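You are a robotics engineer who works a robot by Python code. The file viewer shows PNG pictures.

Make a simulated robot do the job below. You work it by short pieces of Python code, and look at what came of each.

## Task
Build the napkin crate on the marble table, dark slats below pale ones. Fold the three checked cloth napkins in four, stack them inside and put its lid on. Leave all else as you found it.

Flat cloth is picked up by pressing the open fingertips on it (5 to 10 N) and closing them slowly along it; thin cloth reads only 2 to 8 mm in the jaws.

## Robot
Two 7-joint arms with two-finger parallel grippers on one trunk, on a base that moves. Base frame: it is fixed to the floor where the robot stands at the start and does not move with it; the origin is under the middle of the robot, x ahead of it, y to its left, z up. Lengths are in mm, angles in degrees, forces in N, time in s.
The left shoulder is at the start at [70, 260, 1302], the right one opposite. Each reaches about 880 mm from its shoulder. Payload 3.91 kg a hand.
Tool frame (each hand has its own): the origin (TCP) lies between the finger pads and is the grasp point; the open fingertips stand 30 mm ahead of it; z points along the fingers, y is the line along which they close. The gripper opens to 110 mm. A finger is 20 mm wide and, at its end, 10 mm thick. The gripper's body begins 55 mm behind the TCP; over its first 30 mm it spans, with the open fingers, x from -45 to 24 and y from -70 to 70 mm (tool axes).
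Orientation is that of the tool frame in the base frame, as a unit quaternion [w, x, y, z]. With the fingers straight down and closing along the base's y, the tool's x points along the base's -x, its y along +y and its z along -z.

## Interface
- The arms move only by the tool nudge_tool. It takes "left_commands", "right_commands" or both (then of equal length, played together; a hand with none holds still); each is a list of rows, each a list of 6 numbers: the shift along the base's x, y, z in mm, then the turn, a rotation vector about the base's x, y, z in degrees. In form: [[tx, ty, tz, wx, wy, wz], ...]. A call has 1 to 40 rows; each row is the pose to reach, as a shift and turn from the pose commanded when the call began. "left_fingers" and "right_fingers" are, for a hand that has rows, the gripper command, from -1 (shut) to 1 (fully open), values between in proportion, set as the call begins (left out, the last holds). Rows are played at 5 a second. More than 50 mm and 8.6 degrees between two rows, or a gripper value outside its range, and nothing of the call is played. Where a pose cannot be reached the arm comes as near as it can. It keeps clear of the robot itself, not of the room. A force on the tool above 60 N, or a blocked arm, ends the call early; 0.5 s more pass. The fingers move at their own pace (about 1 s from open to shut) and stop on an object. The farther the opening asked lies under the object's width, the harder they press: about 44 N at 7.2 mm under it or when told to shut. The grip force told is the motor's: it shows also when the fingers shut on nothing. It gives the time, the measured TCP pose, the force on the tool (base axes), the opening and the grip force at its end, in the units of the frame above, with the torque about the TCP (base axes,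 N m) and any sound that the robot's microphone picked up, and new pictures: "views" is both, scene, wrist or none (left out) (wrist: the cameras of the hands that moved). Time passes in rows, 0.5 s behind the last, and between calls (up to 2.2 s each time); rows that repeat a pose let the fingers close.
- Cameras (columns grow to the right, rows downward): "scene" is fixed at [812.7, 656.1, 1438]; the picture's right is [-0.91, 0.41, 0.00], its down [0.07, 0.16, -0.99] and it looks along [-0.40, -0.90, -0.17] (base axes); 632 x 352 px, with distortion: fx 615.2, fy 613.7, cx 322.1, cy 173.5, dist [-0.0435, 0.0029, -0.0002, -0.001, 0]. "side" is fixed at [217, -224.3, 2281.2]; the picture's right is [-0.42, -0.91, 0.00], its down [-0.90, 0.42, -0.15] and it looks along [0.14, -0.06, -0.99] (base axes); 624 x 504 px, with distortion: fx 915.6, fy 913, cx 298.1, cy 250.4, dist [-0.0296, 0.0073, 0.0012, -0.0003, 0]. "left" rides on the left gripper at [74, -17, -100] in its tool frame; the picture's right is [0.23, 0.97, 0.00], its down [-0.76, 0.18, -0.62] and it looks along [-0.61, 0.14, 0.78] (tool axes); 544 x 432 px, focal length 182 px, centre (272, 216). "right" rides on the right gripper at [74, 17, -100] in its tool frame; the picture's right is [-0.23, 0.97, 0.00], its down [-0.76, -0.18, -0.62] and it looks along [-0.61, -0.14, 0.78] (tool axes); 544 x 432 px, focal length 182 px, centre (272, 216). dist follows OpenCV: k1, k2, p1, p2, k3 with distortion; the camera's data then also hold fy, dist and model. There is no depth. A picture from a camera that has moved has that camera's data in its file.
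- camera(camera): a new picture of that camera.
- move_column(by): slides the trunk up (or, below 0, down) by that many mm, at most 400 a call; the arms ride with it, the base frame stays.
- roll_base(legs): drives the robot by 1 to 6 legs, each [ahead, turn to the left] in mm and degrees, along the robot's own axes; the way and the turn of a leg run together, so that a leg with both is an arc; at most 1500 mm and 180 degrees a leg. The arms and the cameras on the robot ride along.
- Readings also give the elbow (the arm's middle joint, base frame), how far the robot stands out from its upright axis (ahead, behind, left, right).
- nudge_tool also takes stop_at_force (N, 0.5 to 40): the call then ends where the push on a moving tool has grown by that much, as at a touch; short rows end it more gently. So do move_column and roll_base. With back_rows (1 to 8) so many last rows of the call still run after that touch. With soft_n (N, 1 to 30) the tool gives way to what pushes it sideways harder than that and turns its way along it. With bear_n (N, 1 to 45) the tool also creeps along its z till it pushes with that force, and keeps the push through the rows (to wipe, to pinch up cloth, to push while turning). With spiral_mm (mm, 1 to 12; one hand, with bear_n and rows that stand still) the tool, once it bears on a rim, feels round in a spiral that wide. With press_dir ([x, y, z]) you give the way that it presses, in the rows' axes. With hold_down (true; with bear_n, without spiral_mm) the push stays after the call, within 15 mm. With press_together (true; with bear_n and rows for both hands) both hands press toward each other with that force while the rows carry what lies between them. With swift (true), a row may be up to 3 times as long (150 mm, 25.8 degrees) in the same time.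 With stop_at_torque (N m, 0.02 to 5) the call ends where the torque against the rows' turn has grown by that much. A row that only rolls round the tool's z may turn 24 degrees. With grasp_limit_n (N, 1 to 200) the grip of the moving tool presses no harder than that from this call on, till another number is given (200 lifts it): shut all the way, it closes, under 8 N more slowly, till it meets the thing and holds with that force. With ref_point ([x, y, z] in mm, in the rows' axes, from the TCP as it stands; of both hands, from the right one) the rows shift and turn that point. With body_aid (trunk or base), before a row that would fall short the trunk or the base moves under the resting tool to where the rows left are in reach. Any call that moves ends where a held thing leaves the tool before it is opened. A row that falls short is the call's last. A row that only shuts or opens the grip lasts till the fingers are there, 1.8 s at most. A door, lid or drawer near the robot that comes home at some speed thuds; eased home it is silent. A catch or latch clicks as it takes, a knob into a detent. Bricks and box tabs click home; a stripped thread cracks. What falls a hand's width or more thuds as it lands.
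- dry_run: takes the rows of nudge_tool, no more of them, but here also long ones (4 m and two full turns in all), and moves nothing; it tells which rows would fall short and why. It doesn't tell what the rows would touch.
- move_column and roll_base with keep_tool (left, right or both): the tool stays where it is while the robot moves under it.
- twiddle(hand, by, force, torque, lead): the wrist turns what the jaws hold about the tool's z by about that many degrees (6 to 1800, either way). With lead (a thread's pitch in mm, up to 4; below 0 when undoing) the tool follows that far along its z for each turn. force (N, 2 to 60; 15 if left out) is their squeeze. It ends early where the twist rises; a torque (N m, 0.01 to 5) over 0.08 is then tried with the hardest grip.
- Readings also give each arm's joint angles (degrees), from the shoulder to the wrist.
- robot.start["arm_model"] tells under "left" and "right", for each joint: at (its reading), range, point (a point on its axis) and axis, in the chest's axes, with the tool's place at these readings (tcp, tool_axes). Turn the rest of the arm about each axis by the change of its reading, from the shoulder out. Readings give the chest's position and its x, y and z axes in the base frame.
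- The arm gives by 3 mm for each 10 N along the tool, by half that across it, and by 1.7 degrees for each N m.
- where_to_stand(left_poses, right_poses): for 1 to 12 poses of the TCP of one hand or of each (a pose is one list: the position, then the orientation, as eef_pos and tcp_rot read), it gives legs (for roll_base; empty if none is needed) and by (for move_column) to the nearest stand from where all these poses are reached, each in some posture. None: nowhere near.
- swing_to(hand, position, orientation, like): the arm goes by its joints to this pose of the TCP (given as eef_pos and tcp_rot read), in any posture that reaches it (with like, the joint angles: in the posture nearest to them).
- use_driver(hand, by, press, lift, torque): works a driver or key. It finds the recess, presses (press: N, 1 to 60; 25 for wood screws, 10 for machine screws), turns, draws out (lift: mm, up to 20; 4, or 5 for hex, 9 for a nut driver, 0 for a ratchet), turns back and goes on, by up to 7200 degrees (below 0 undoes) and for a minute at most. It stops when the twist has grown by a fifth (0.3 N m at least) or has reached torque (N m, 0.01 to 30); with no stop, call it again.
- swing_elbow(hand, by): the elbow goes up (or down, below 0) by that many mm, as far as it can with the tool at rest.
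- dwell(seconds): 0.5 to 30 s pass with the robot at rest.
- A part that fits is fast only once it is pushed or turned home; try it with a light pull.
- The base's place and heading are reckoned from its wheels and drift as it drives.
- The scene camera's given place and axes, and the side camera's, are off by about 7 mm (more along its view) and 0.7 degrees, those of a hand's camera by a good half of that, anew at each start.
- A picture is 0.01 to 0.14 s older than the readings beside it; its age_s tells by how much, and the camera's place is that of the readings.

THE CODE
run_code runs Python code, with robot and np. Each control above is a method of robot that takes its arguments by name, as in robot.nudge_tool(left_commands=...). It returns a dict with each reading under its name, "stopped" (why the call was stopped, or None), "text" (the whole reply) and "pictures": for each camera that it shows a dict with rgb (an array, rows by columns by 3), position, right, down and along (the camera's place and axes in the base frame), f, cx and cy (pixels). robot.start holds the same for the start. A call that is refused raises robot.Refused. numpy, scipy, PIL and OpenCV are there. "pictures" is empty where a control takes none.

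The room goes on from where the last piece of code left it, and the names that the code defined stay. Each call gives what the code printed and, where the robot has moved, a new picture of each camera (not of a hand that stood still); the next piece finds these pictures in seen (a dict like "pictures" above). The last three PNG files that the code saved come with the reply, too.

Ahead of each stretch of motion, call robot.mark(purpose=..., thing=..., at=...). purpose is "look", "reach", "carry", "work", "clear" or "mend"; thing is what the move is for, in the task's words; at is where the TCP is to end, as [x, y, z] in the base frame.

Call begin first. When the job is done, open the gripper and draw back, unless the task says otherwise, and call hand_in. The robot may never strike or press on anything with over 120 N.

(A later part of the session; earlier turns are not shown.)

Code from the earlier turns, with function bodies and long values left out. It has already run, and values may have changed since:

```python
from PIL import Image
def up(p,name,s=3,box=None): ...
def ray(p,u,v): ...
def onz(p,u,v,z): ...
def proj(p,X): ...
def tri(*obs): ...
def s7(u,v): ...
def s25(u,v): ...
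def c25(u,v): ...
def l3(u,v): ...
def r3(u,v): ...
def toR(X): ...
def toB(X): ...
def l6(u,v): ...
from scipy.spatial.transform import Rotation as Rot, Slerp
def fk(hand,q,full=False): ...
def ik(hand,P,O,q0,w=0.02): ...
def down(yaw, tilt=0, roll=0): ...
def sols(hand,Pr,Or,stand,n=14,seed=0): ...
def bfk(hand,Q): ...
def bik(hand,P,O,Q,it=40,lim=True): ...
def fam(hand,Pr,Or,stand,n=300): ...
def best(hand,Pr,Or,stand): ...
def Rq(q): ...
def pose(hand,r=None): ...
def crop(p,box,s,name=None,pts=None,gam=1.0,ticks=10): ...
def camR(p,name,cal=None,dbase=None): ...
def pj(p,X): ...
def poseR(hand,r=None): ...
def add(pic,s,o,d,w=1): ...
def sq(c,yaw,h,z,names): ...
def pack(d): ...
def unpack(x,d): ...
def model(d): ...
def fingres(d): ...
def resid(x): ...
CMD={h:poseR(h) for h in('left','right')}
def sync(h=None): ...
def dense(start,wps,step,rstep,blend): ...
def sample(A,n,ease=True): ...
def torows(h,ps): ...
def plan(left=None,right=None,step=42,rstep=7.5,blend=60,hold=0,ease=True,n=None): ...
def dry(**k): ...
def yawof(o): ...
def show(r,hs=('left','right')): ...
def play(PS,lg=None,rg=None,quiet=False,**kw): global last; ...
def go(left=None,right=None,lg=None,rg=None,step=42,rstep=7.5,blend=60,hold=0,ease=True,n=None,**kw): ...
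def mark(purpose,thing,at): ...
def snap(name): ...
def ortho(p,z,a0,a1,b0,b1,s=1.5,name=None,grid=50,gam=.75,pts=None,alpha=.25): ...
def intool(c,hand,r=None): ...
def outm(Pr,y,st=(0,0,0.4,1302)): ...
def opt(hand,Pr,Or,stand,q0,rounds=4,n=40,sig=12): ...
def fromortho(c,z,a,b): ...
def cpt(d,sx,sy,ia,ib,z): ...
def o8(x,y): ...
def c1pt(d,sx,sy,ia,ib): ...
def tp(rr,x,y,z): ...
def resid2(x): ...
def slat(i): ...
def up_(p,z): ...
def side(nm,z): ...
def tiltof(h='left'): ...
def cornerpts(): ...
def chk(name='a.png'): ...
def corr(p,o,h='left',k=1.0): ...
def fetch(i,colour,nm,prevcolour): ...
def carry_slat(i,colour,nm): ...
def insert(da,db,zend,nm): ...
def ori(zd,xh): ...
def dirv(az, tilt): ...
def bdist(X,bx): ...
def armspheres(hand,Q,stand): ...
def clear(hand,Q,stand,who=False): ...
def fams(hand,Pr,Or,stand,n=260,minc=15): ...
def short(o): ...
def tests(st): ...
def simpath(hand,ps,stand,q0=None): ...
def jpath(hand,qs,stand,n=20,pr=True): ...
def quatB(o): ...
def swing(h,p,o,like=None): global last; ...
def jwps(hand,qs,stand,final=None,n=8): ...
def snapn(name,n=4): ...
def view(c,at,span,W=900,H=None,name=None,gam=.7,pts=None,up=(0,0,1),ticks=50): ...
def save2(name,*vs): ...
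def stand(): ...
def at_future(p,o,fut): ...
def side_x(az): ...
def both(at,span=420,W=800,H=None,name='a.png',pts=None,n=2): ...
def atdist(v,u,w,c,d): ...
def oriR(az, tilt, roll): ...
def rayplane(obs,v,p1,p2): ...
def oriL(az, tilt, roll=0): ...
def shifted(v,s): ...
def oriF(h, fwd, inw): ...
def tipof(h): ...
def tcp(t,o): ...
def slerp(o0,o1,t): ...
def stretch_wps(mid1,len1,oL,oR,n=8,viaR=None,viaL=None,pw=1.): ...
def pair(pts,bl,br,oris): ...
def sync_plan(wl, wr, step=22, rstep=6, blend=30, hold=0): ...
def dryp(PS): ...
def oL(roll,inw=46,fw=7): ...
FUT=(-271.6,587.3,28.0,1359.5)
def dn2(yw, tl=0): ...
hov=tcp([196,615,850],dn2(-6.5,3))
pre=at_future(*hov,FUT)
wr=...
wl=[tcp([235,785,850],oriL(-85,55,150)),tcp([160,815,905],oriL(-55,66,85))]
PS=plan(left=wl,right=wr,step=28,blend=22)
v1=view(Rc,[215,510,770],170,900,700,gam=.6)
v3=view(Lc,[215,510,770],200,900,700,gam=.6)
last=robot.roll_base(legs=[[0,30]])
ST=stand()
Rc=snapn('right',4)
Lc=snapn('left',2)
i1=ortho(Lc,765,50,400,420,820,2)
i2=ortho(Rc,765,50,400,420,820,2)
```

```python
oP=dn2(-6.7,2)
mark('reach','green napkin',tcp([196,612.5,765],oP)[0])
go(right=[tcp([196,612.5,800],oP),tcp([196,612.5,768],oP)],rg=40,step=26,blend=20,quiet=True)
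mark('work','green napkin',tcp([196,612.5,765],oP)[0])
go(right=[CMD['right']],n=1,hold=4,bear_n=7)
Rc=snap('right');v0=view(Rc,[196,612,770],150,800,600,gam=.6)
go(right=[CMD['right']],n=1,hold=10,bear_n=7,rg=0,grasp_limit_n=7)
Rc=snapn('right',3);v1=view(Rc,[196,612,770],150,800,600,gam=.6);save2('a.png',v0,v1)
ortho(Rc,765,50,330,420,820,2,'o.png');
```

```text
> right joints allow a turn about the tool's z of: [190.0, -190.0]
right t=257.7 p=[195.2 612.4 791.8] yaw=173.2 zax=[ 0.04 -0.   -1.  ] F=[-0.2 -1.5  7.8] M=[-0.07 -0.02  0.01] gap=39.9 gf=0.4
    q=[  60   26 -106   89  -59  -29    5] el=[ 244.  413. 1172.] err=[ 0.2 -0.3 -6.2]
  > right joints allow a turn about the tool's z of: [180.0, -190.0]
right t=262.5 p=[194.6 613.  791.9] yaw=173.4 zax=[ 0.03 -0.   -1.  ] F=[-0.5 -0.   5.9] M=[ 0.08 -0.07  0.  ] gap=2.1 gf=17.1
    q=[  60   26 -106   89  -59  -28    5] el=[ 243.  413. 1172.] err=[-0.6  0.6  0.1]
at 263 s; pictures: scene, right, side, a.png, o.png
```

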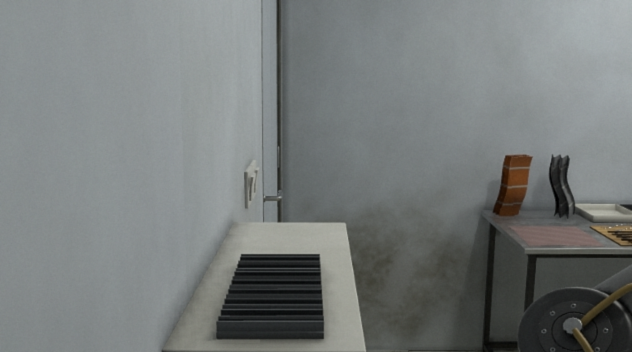

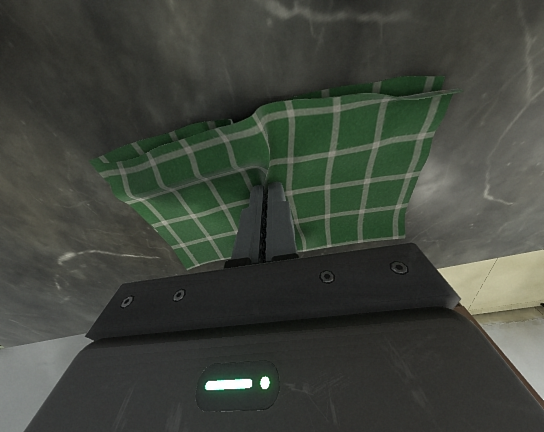

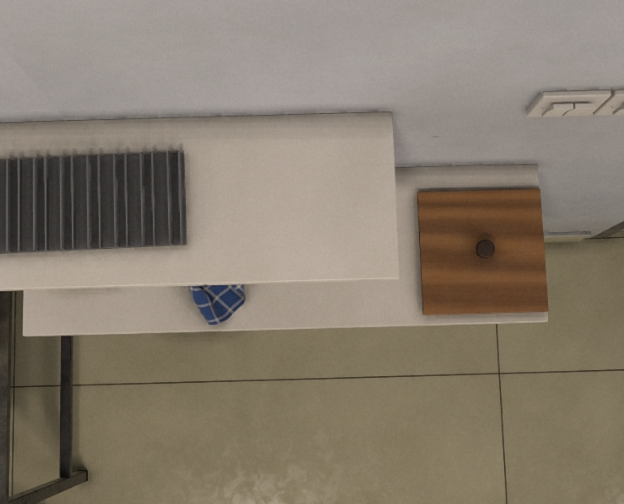

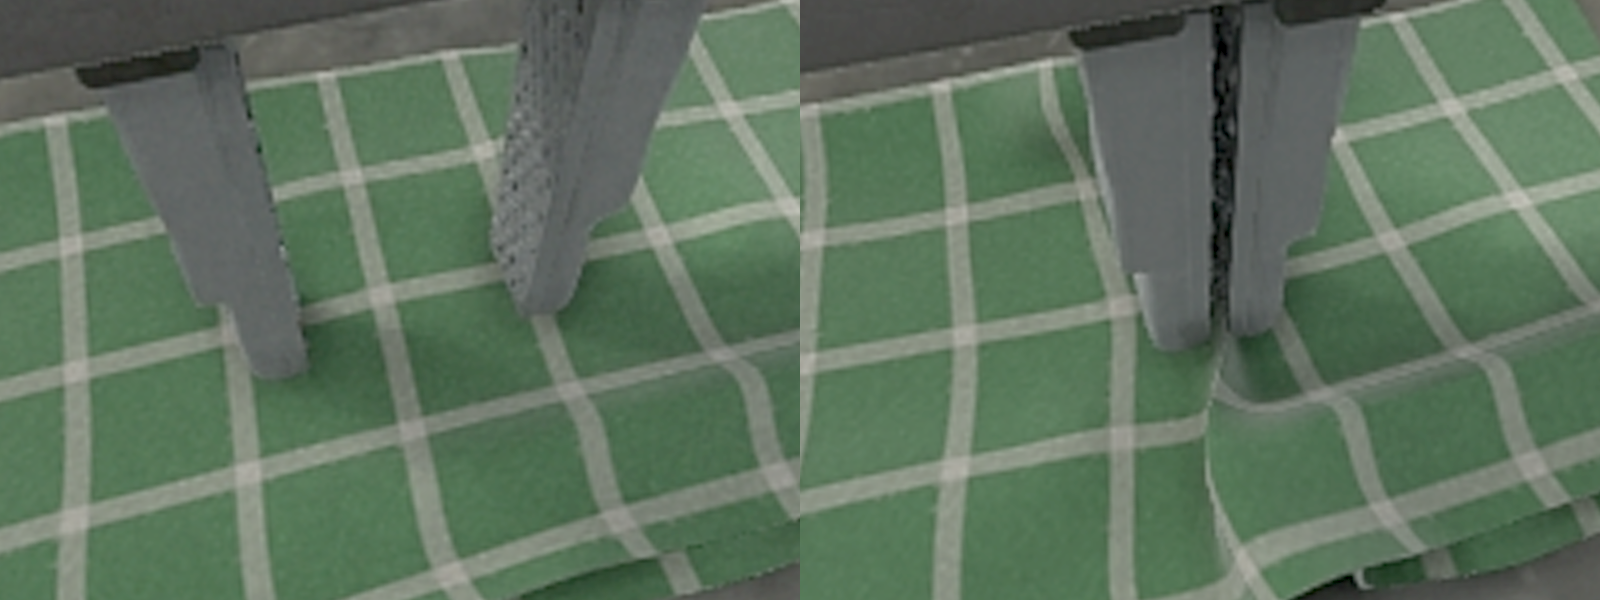

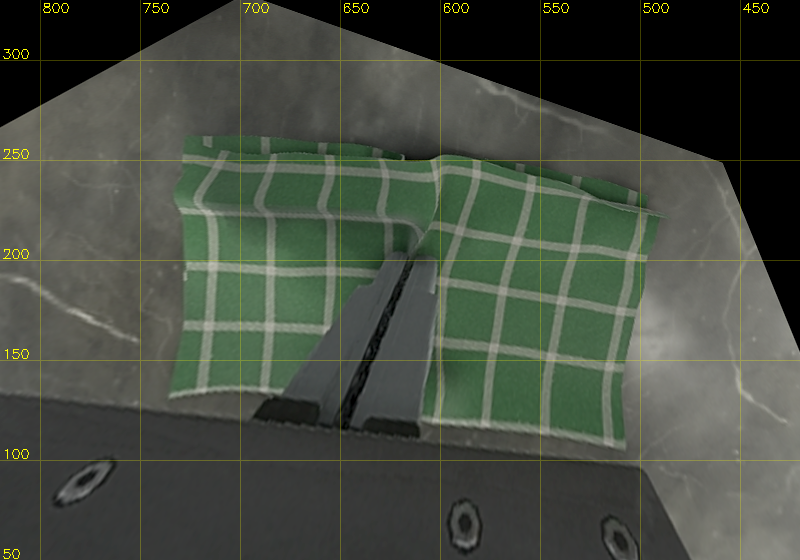

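```python
mark('work','green napkin',tcp([200,614,905],oP)[0])
go(right=[tcp([196,613,830],oP)],step=14,rg=0,grasp_limit_n=200,ease=False)
sync('right')
Rc=snapn('right',2);Lc=snapn('left',3)
v0=view(Rc,[196,612,790],260,900,700,gam=.6);v1=view(Lc,[196,612,800],300,900,700,gam=.6);save2('a.png',v0,v1)
```

```text
> right joints allow a turn about the tool's z of: [160.0, -200.0]
right t=264.0 p=[195.5 613.2 857.3] yaw=173.4 zax=[ 0.03 -0.   -1.  ] F=[-0.6 -0.3 -0.5] M=[ 0.06 -0.11 -0.01] gap=2.1 gf=16.5
    q=[  65   28 -103  100  -69  -28   15] el=[ 261.  407. 1207.] err=[ 0.5  0.  -2.7]
at 264 s; pictures: scene, right, side, a.png
```

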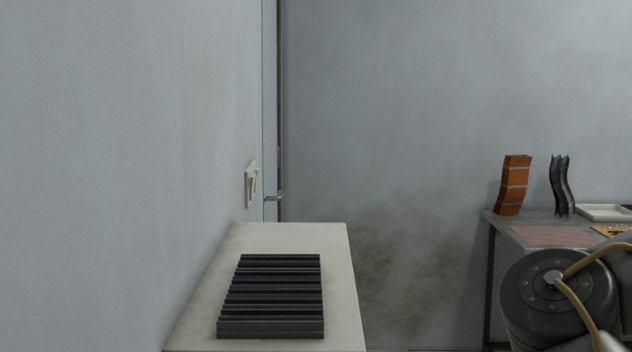

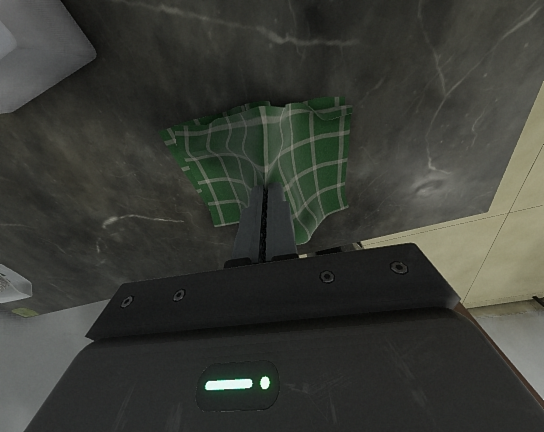

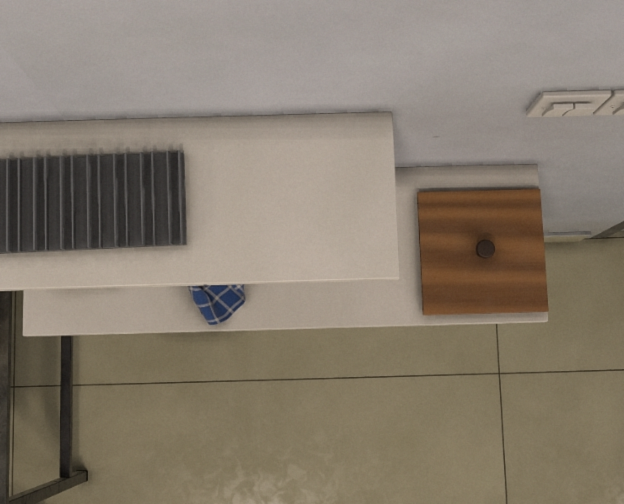

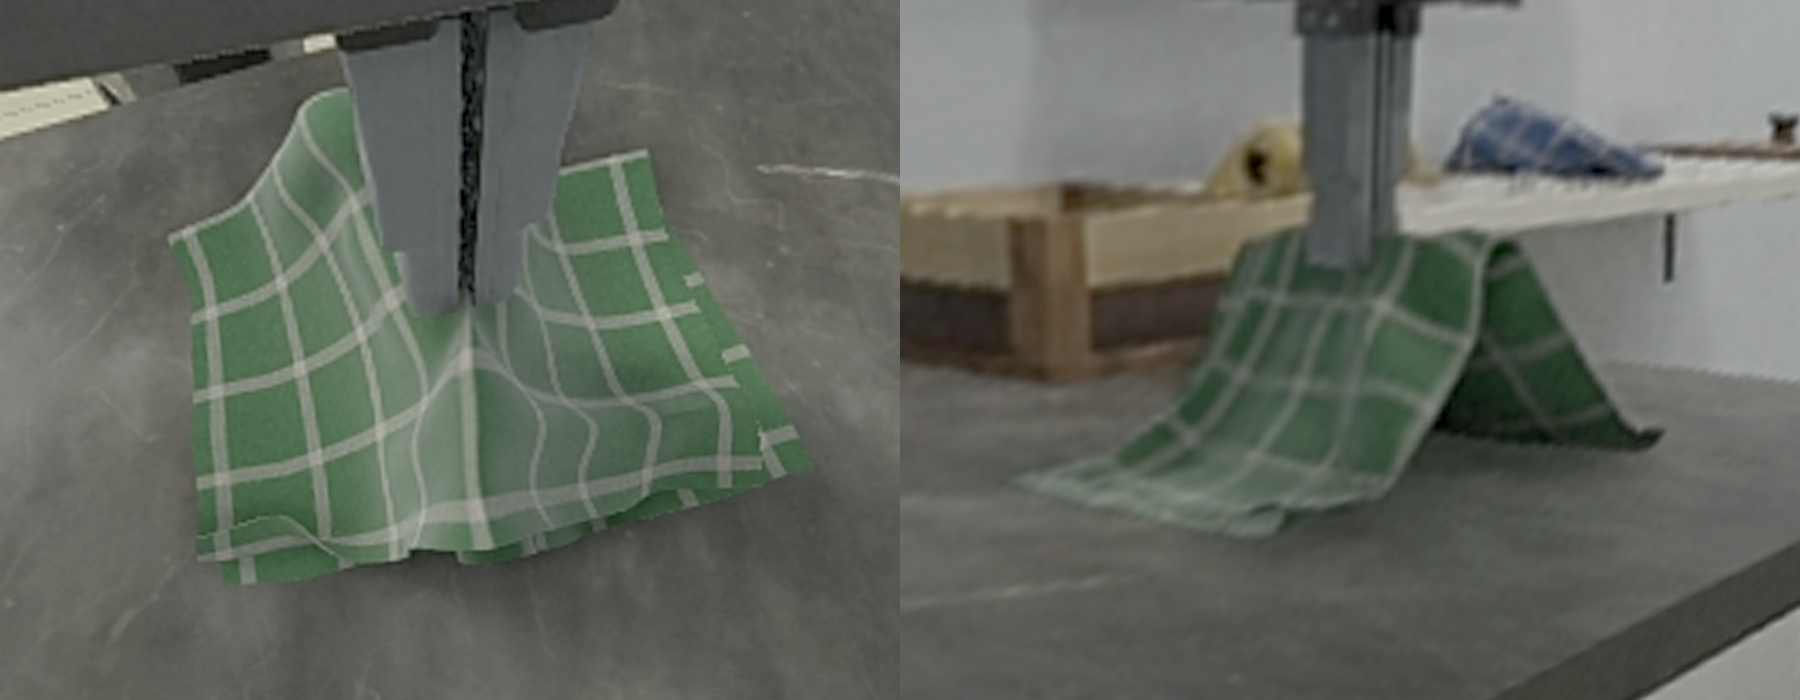

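```python
Rc=snapn('right',5)
i1=ortho(Rc,764,80,300,470,760,3,gam=.55)
v0=view(Rc,[235,612,780],190,870,660,gam=.5)
Image.fromarray(np.hstack([i1,v0['img']])).save('o.png');print(Rc['position'])
```

```text
[262.92 585.91 958.63]
at 264 s; pictures: o.png
```

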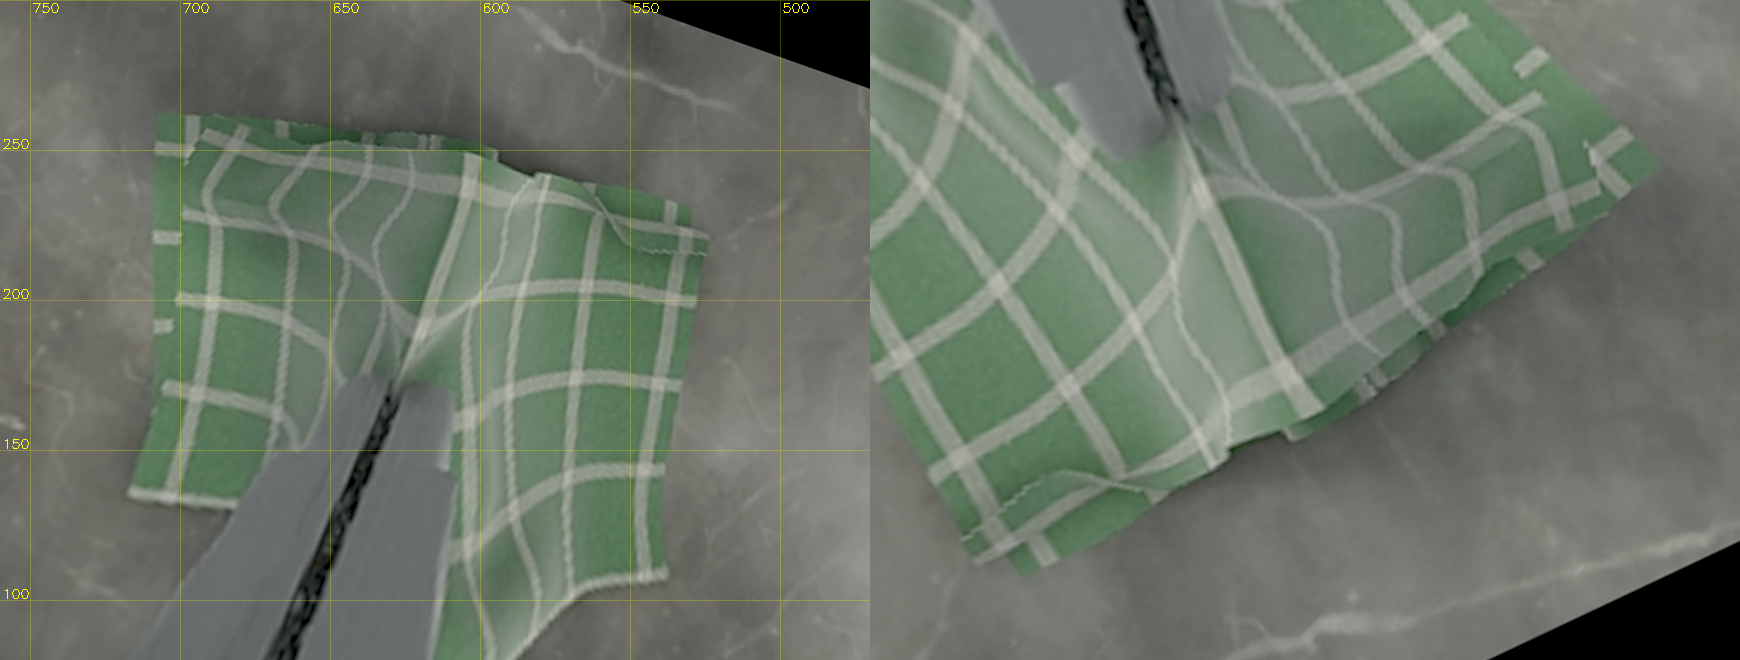

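```python
wr=[tcp([198,614,875],oP),tcp([235,622,915],dn2(-5,3))]
mark('carry','green napkin',wr[-1][0])
go(right=wr,step=20,blend=25)
Rc=snapn('right',3);Lc=snapn('left',4)
t_=tipof('right')
v0=view(Rc,t_-[0,0,60],260,900,700,gam=.6);v1=view(Lc,t_-[0,0,60],300,900,700,gam=.6);save2('a.png',v0,v1)
```

```text
> right joints allow a turn about the tool's z of: [150.0, -200.0]
right t=266.0 p=[233.7 621.2 945.5] yaw=174.7 zax=[ 0.05 -0.01 -1.  ] F=[-0.6 -0.1  0. ] M=[ 0.03 -0.09  0.  ] gap=2.1 gf=16.7
    q=[  81   29 -108  107  -72  -17   21] el=[ 287.  416. 1294.] err=[ 0.3 -1.   0.5]
at 267 s; pictures: scene, right, side, a.png
```

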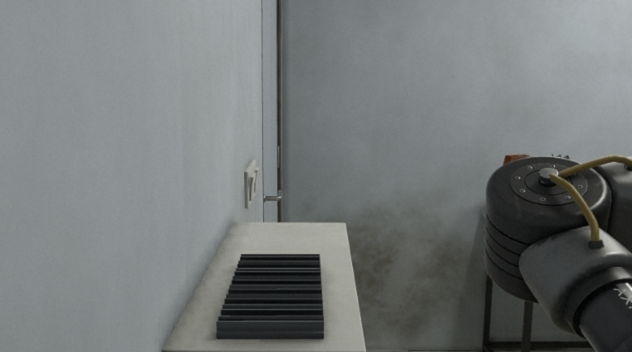

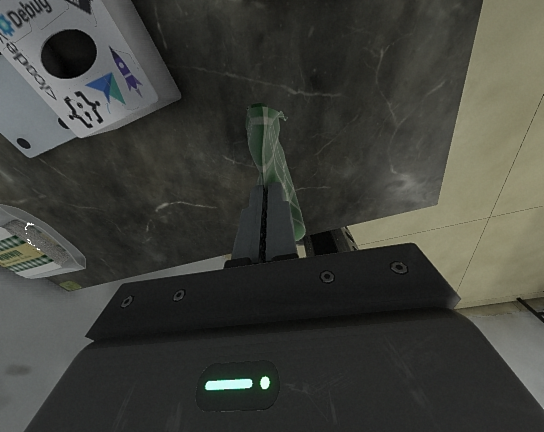

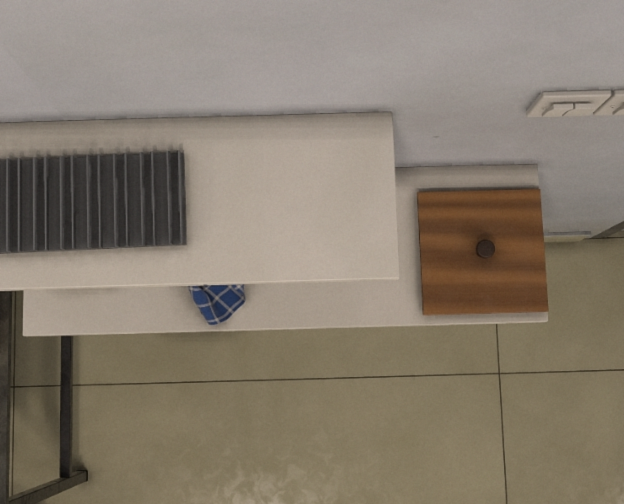

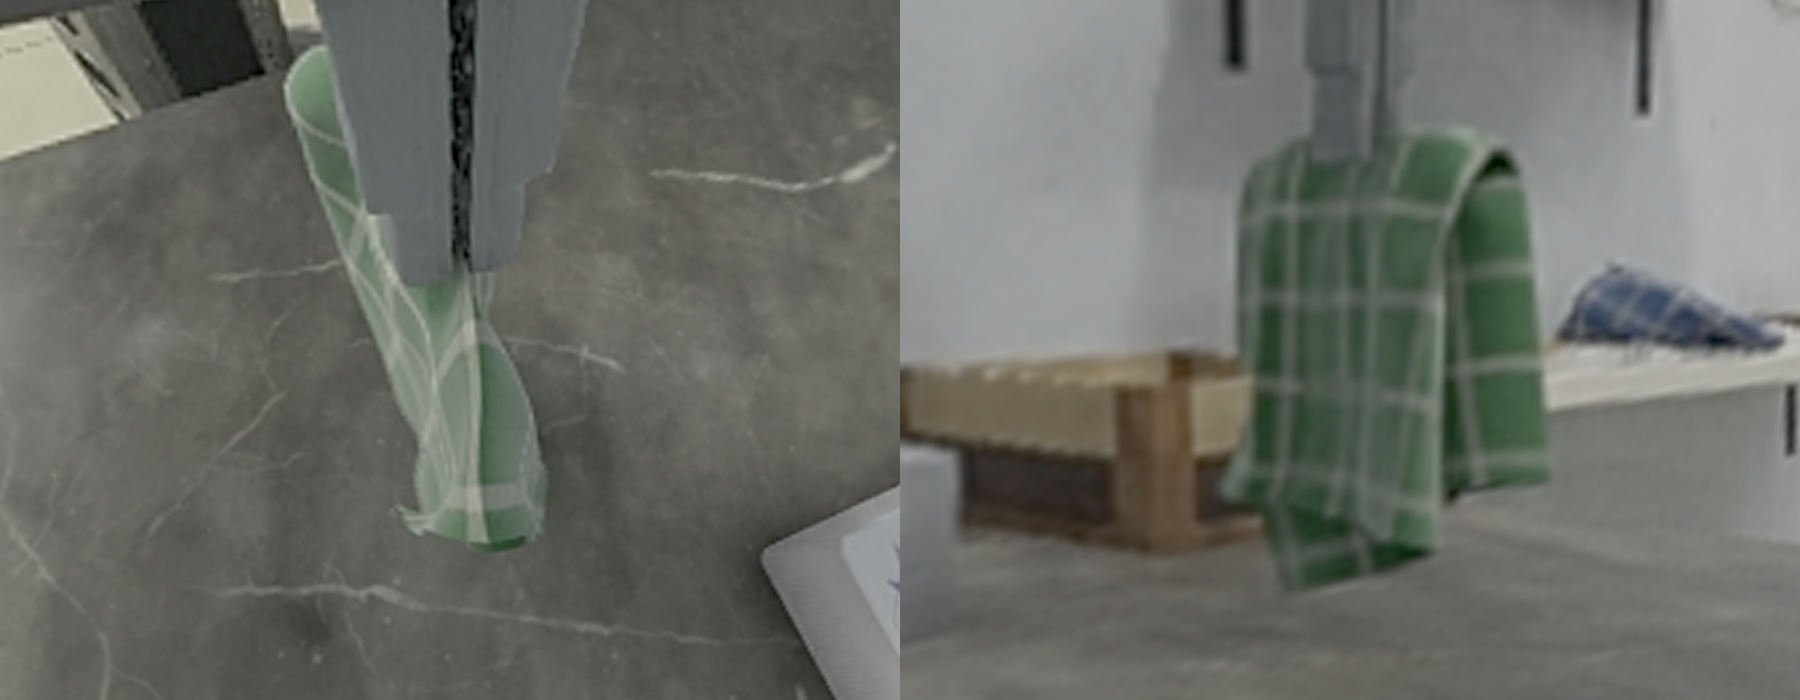

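```python
Rc=snapn('right',8);Lc=snapn('left',12)
v0=view(Rc,t_+[30,0,-60],130,900,900,gam=.5);v1=view(Lc,t_-[0,0,70],190,900,900,gam=.6);save2('a.png',v0,v1)
print(Lc['position'],Rc['position'],t_)
```

```text
[-152.82 1050.93  887.23] [ 299.3   596.81 1047.96] [235. 622. 915.]
at 267 s; pictures: a.png
```

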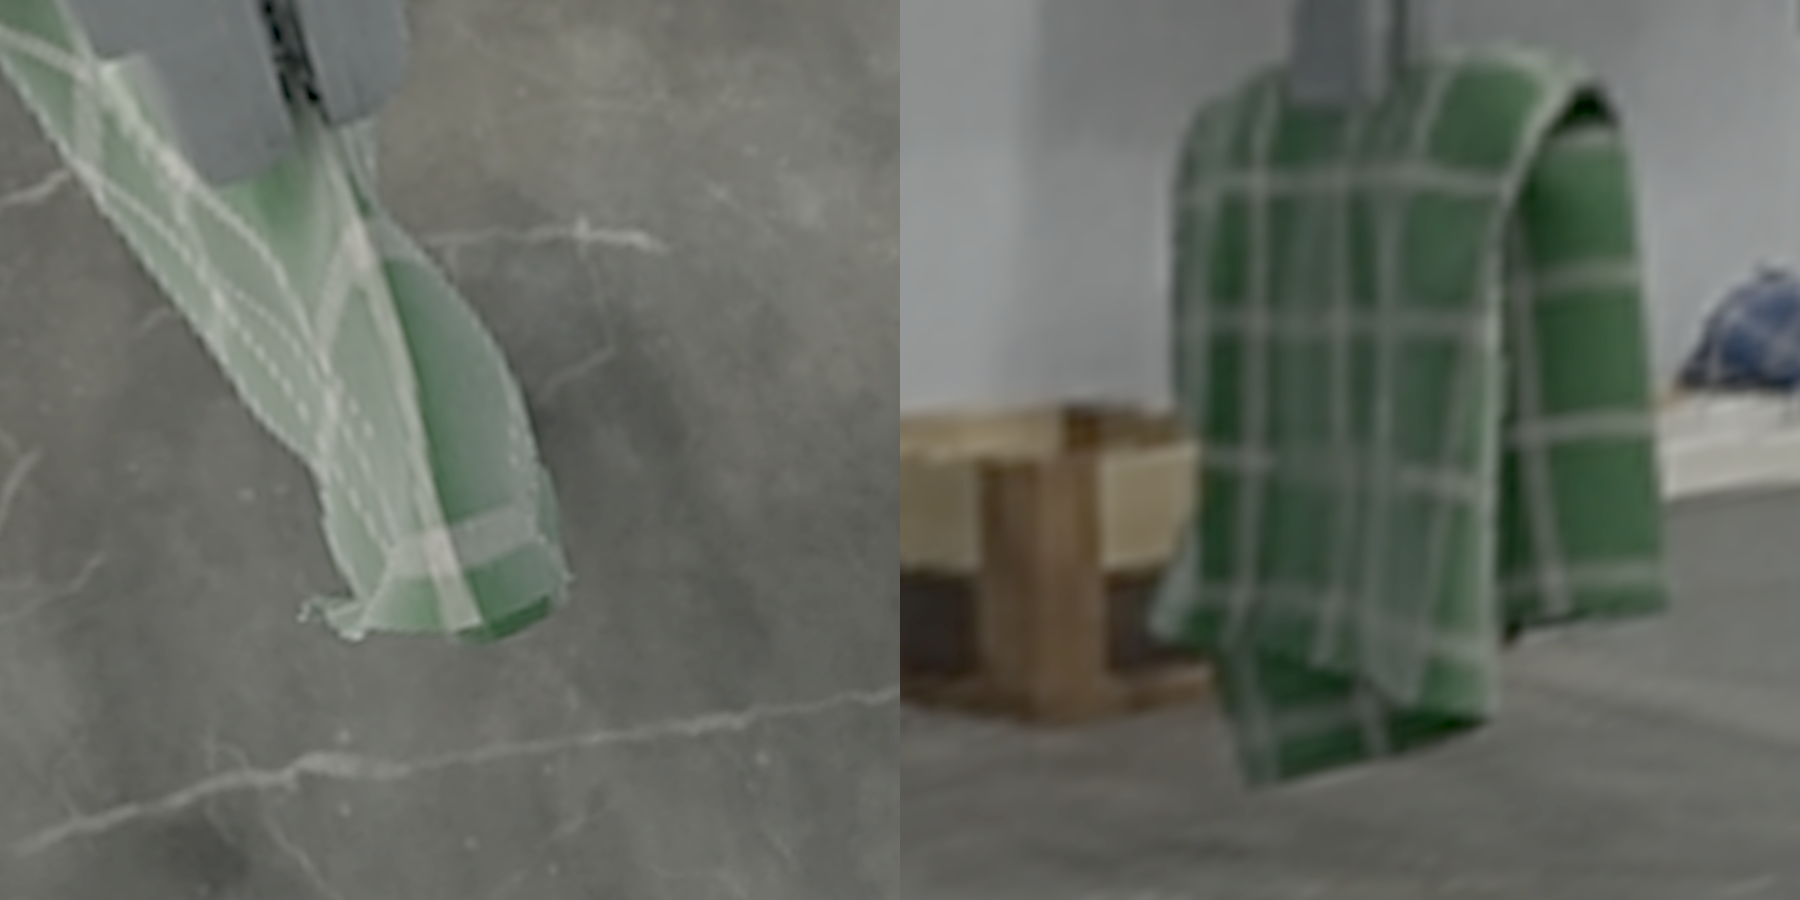

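```python
print(oriL(-5,90,-90).round(2))
for tp in ([200,618,867],[215,700,880],[190,760,890]):
    for az in (-5,-20,10):
        for tl in (90,80):
            print(tp,az,tl,short(fams('left',*tcp(tp,oriL(az,tl,-90)),ST,n=120)))
for h_ in (-30,-38,-45):
    st=(-271.4,587,h_,1360)
    for yw in (180,0):
        print(h_,yw,[short(fams('left',*tcp(t_,(dn2(0,6) if yw else down(0,6))),st,n=120)) for t_ in ([471,645,890],[471,455,783])])
```

```text
[[ 0.   -0.09  1.  ]
 [ 0.   -1.   -0.09]
 [ 1.    0.   -0.  ]]
[200, 618, 867] -5 90 --
[200, 618, 867] -5 80 OUT9(q7 -125)
[200, 618, 867] -20 90 OUT14(q7 -120)
[200, 618, 867] -20 80 OUT23(q7 -145)
[200, 618, 867] 10 90 --
[200, 618, 867] 10 80 --
[215, 700, 880] -5 90 OUT22(q7 -141)
[215, 700, 880] -5 80 OUT25(q7 -142)
[215, 700, 880] -20 90 OUT29(q7 -139) DN5(q7 -166)
[215, 700, 880] -20 80 OUT32(q7 -139) DN0(q7 -172)
[215, 700, 880] 10 90 --
[215, 700, 880] 10 80 OUT4(q7 -128)
[190, 760, 890] -5 90 OUT26(q7 -145) DN1(q7 -171)
[190, 760, 890] -5 80 OUT25(q7 -143) DN1(q7 -170)
[190, 760, 890] -20 90 OUT35(q7 -136) DN10(q7 -162)
[190, 760, 890] -20 80 OUT36(q7 -136) DN9(q7 -162)
[190, 760, 890] 10 90 OUT17(q7 -154)
[190, 760, 890] 10 80 OUT15(q7 -157)
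-30 180 ['OUT28(q7 -30) DN18(q7 144) IN18(q7 58)', '--']
-30 0 ['OUT23(q7 146) DN18(q7 62) IN18(q7 -121)', '--']
-38 180 ['OUT28(q7 -28) DN12(q7 -157) IN23(q7 54)', 'DN22(q7 -139)']
-38 0 ['OUT21(q7 147) DN13(q7 5) IN24(q7 -127)', 'DN23(q7 27)']
-45 180 ['OUT28(q7 -27) DN10(q7 -154) IN26(q7 47)', 'OUT26(q7 -26) DN38(q7 -119) IN23(q7 88)']
-45 0 ['OUT21(q7 151) DN10(q7 18) IN25(q7 -132)', 'OUT19(q7 144) DN39(q7 58) IN18(q7 -81)']
at 267 s; pictures: none, as the robot has not moved
```

```python
oH=dn2(-20,3);tH=np.array([238,690,928.]);dH=dirv(-20,90)
oG=oriL(-20,88,-90)
preL=tcp(tH-dH*115-[0,0,48],oG)
wl=[(np.array([20,860,915.]),slerp(CMD['left'][1],oG,.6)),preL]
PS=plan(left=wl,right=[tcp(tH,oH)],step=36,blend=50)
ok=dryp(PS);Q=simpath('left',PS['left'],ST);print(Q[::4].round().astype(int));print(clear('left',Q[:,:7],ST,True))
if ok:
    mark('reach','green napkin',preL[0])
    play(PS,lg=75)
    Rc=snapn('right',3);Lc=snapn('left',3)
    t_=tipof('right')
    v0=view(Rc,t_-[0,0,60],260,900,900,gam=.6);v1=view(Lc,t_-dH*50-[0,0,50],220,900,900,gam=.6);save2('a.png',v0,v1)
```

```text
25 rows: every row is in reach
[[   3   60  -50  110   -3    4   29    0]
 [   2   55  -54  114    5   -7   -6    0]
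 [   0   47  -57  115   14  -11  -43    0]
 [   0   40  -62  113   22   -9  -79    0]
 [   2   32  -67  105   26   -3 -111    0]
 [   8   24  -74   95   28    3 -138    0]
 [  12   19  -79   87   29    7 -157    0]]
{}
  > left joints allow a turn about the tool's z of: [40.0, -320.0]
  > right joints allow a turn about the tool's z of: [140.0, -220.0]
left t=272.4 p=[101.5 739.8 881. ] yaw=160.3 zax=[ 0.94 -0.34 -0.04] F=[-0.6  0.7 -0.6] M=[-0.03 -0.09 -0.08] gap=74.5 gf=0.1
    q=[  12   19  -78   87   28    7 -158] el=[-307.  969.  999.] err=[-0.3  0.2 -0. ]
right t=272.4 p=[236.6 690.  957.8] yaw=160.2 zax=[ 0.05 -0.02 -1.  ] F=[-0.4 -0.5 -0.3] M=[ 0.08 -0.06  0.01] gap=2.1 gf=16.1
    q=[  83   18 -108   96  -72  -11   36] el=[ 278.  485. 1307.] err=[ 0.  -0.5 -0.2]
at 272 s; pictures: scene, right, left, side, a.png
```

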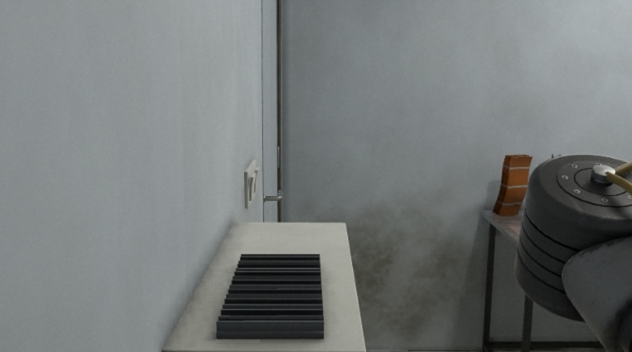

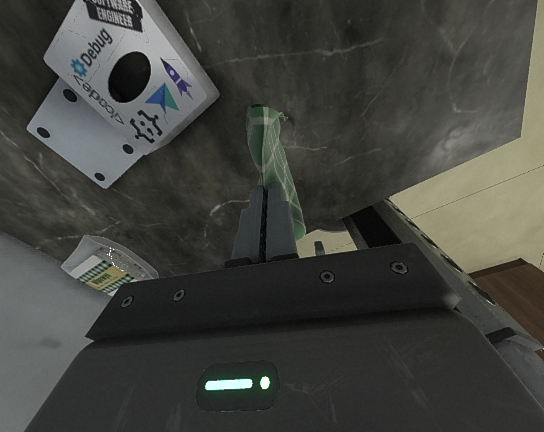

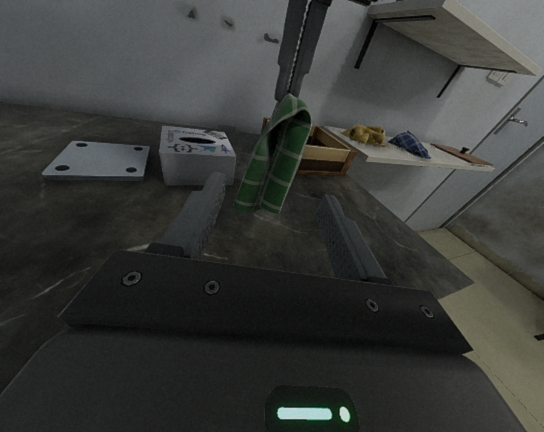

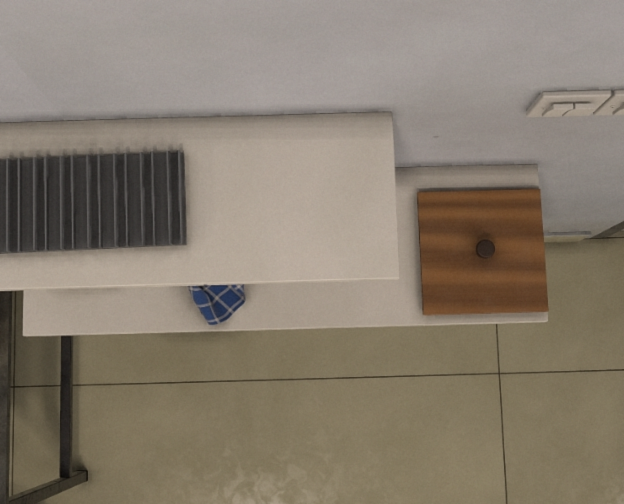

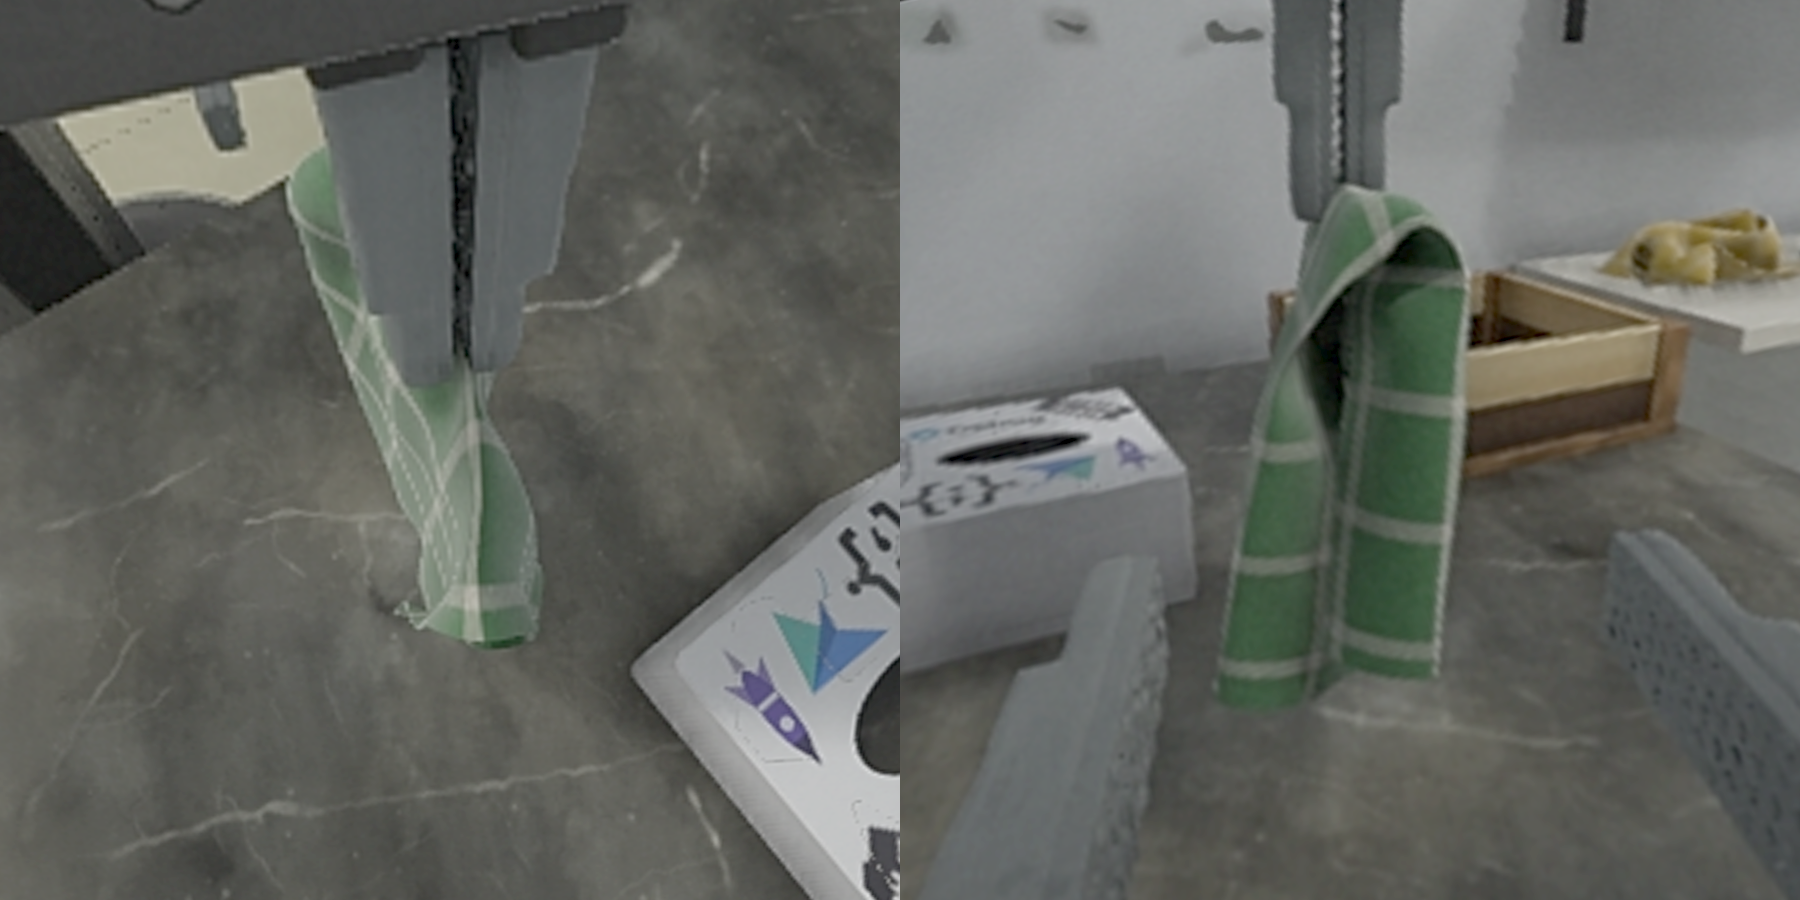

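```python
def vcam(pos,at,span,W,H):
    pos=np.array(pos,float);d=np.array(at,float)-pos;dist=np.linalg.norm(d);d/=dist;rt=np.cross(d,[0,0,1]);rt/=np.linalg.norm(rt)
    return dict(position=pos,right=rt,down=np.cross(d,rt),along=d,f=W*dist/span,cx=W/2,cy=H/2)
def moved(c,P0,P1):
    Rm=P1[1]@P0[1].T;c2=dict(c);c2['position']=Rm@(c['position']-P0[0])+P1[0]
    for k in('right','down','along'): c2[k]=Rm@c[k]
    return c2
vo=moved(vcam([-152.82,1050.93,887.23],[235,622,845],190,900,900),tcp([235,622,915],dn2(-5,3)),CMD['right'])
Rf=Rot.from_euler('z',-20,degrees=True).as_matrix()
for nm,a_,b_ in [('Lbot',(590,715),(320,700)),('L1',(585,660),(325,667)),('L2',(585,490),(338,565)),('L3',(592,330),(358,450)),('L4',(605,185),(395,325)),('Rbot',(765,610),(537,675)),('R1',(762,570),(540,655)),('R2',(755,420),(547,535)),('R3',(740,270),(560,408)),('R4',(715,135),(563,278)),('Rin2',(630,435),(445,520)),('Rin3',(615,275),(462,395))]:
    r_=tri((vo,*a_),(v1,*b_));X=r_[0] if isinstance(r_,tuple) else r_
    print(nm,(Rf.T@(X-t_)).round(),r_[1] if isinstance(r_,tuple) else '')
```

```text
Lbot [ -70.   33. -111.] [3.7, 3.7]
L1 [ -68.   32. -102.] [2.9, 2.9]
L2 [-66.  28. -72.] [0.8, 0.8]
L3 [-63.  22. -43.] [0.3, 0.3]
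L4 [-58.  13. -16.] [0.5, 0.5]
Rbot [-73. -18. -99.] [1.4, 1.4]
R1 [-73. -18. -92.] [2.4, 2.4]
R2 [-69. -20. -63.] [1.7, 1.7]
R3 [-62. -23. -34.] [2.1, 2.1]
R4 [-53. -25.  -6.] [1.6, 1.6]
Rin2 [-55.   2. -65.] [1.3, 1.3]
Rin3 [-47.  -2. -35.] [2.2, 2.2]
at 272 s; pictures: none, as the robot has not moved
```

```python
def padp(d,l,z): return t_+Rf@np.array([d,l,z],float)
mark('reach','green napkin',tcp(padp(-45,2,-49),oG)[0])
go(left=[tcp(padp(-33,2,-49),oG)],lg=70,step=22,quiet=True)
PLs=[tcp(padp(d,2,-49),oG) for d in (-33,-34,-38,-42,-45,-45,-45)]
play({'left':PLs},lg=0,grasp_limit_n=30)
Rc=snapn('right',3);Lc=snapn('left',3)
v0=view(Rc,t_-[0,0,60],260,900,900,gam=.6);v1=view(Lc,t_-dH*50-[0,0,40],190,900,900,gam=.6);save2('a.png',v0,v1)
```

```text
> left joints allow a turn about the tool's z of: [50.0, -210.0]
left t=277.9 p=[168.5 716.8 880.4] yaw=160.2 zax=[ 0.94 -0.34 -0.04] F=[ 1.3 -0.6  1.1] M=[-0.02 -0.08 -0.03] gap=2.8 gf=26.6
    q=[  17   10  -76   76   26    7 -155] el=[-249.  935.  999.] err=[ 0.3 -0.7  0.4]
at 278 s; pictures: scene, left, side, a.png
```

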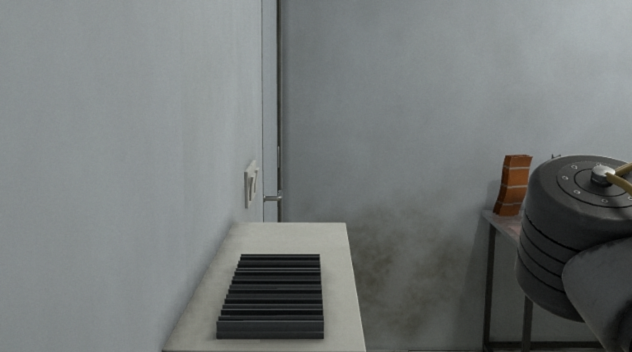

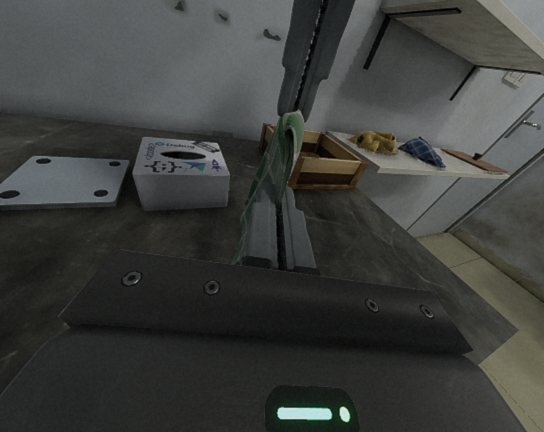

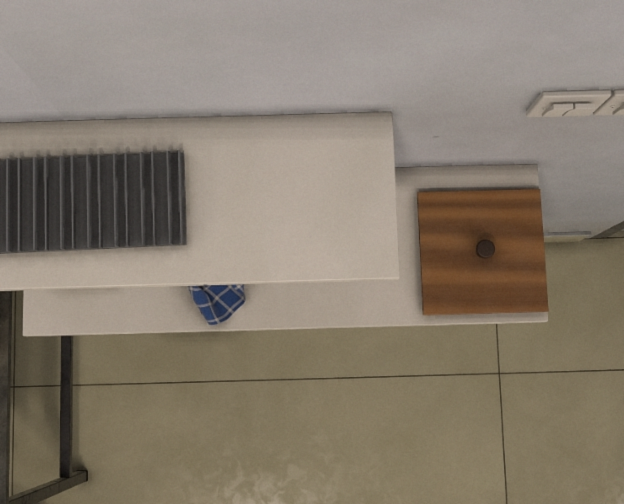

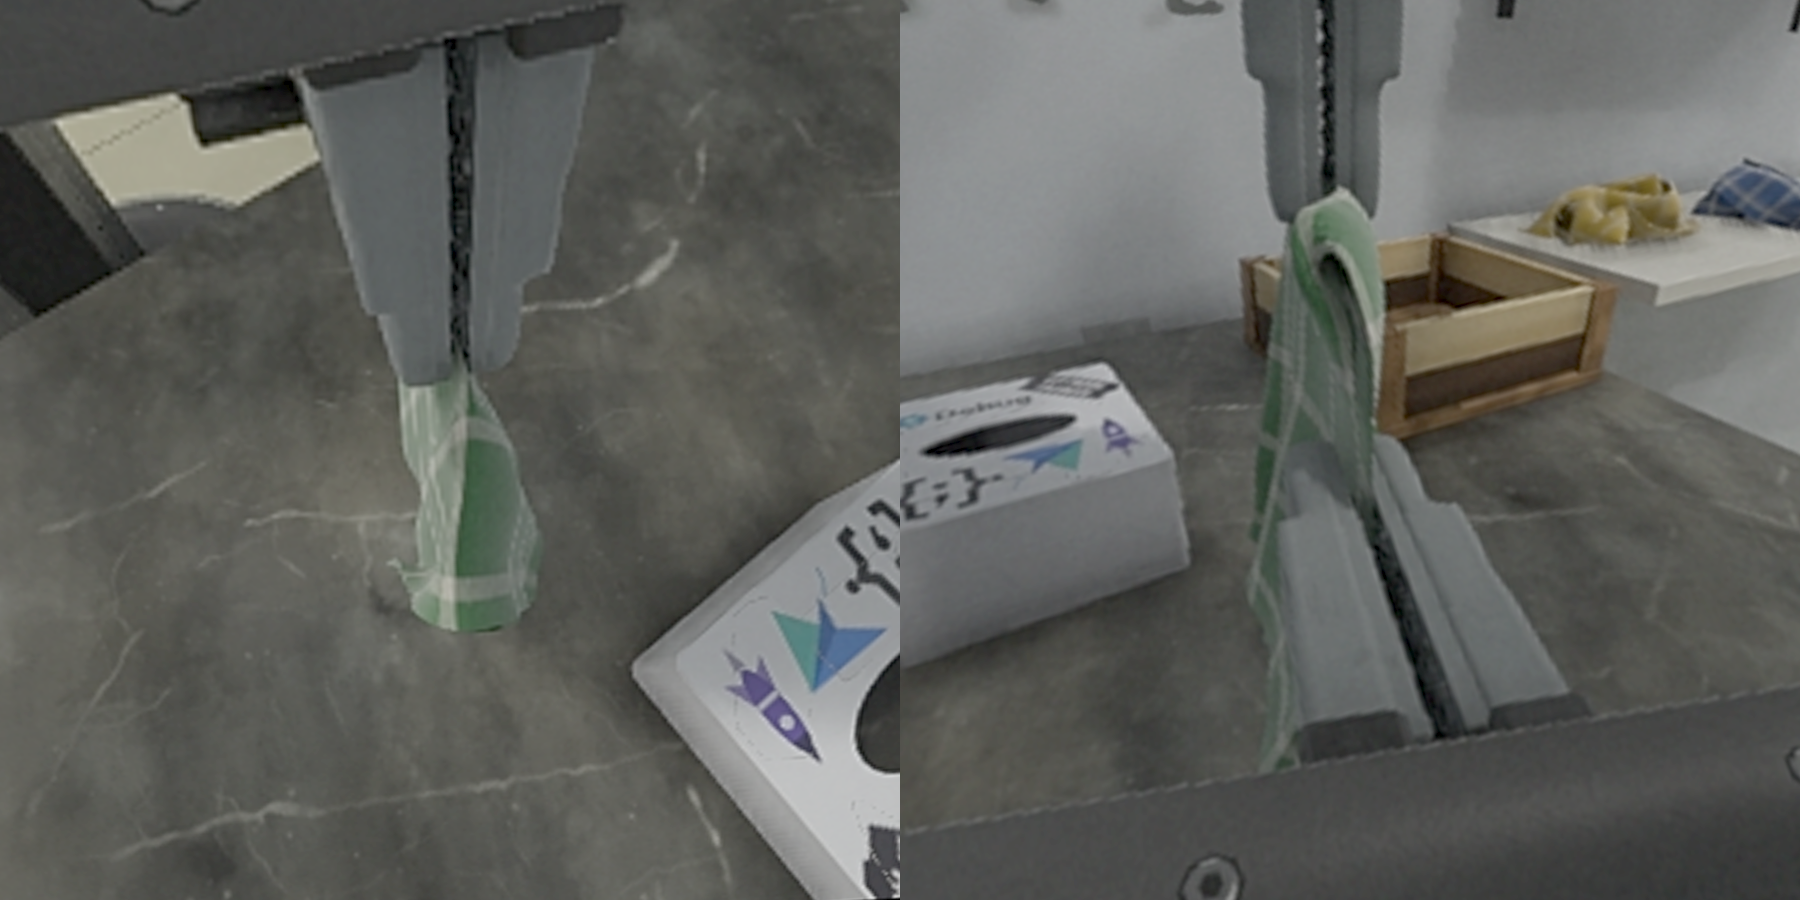

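```python
tL=tipof('left')
wr=[tcp(t_+[2,-3,35],oH),tcp([215,600,975],dn2(0,20)),tcp([140,505,935],dn2(48,58))]
wl=[tcp(tL+[-8,4,8],oriL(-20,76,-90)),tcp(tL+[-8,14,30],oriL(-20,45,-90)),tcp([200,735,935],dn2(-20,4))]
PS=sync_plan(wl,wr,step=34,rstep=7.5,blend=30)
PS={'left':[CMD['left']]*2+PS['left'],'right':[CMD['right']]*1+PS['right']+[PS['right'][-1]]}
ok=dryp(PS)
QQ={h:simpath(h,PS[h],ST) for h in PS}
for h in PS: print(QQ[h][::3].round().astype(int),clear(h,QQ[h][:,:7],ST,True))
def armgap(QL,QR,st):
    SL,RL=armspheres('left',QL[:,:7],st);SR,RR=armspheres('right',QR[:,:7],st)
    return (np.linalg.norm(SL[:,:,None]-SR[:,None],axis=3)-RL[None,:,None]-RR[None,None]).min((1,2)).round()
print(armgap(QQ['left'],QQ['right'],ST))
```

```text
18 rows: right hand would fall short: row 11, 12, 13, 14, 15, 16, 17, 18 (row 11: joint 3, 5 at its end (1 is at the shoulder); short by 17.0 mm and 7.0 degrees; another posture of the arm reaches the last pose; with body_aid the robot looks for a place from which the rows are in reach)
[[  17   10  -76   76   25    7 -155    0]
 [  19   14  -77   89   20  -12 -156    0]
 [  26   14  -73  101    0  -45 -144    0]
 [  30    4  -54   98  -50  -64 -115    0]
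 [  35  -11  -36   81  -84  -74  -90   62]
 [  24  -23   -8   78  -64 -112 -149   89]] {'self': -11}
[[  83   19 -108   96  -72  -11   36    0]
 [  88   21 -108  106  -76  -12   40    0]
 [  89   22 -115  126  -83  -28   47    0]
 [  92    4 -145  141  -84  -57   75    0]
 [  83   22 -147  144  -35  -99    3   73]
 [  62   33 -146  138  -75 -115   16   53]] {'self': 30}
[124. 130. 132. 114.  92.  77.  73.  79.  78.  82.  31.  28. 101. 217. 243. 258. 267. 263.]
at 278 s; pictures: scene, side
```

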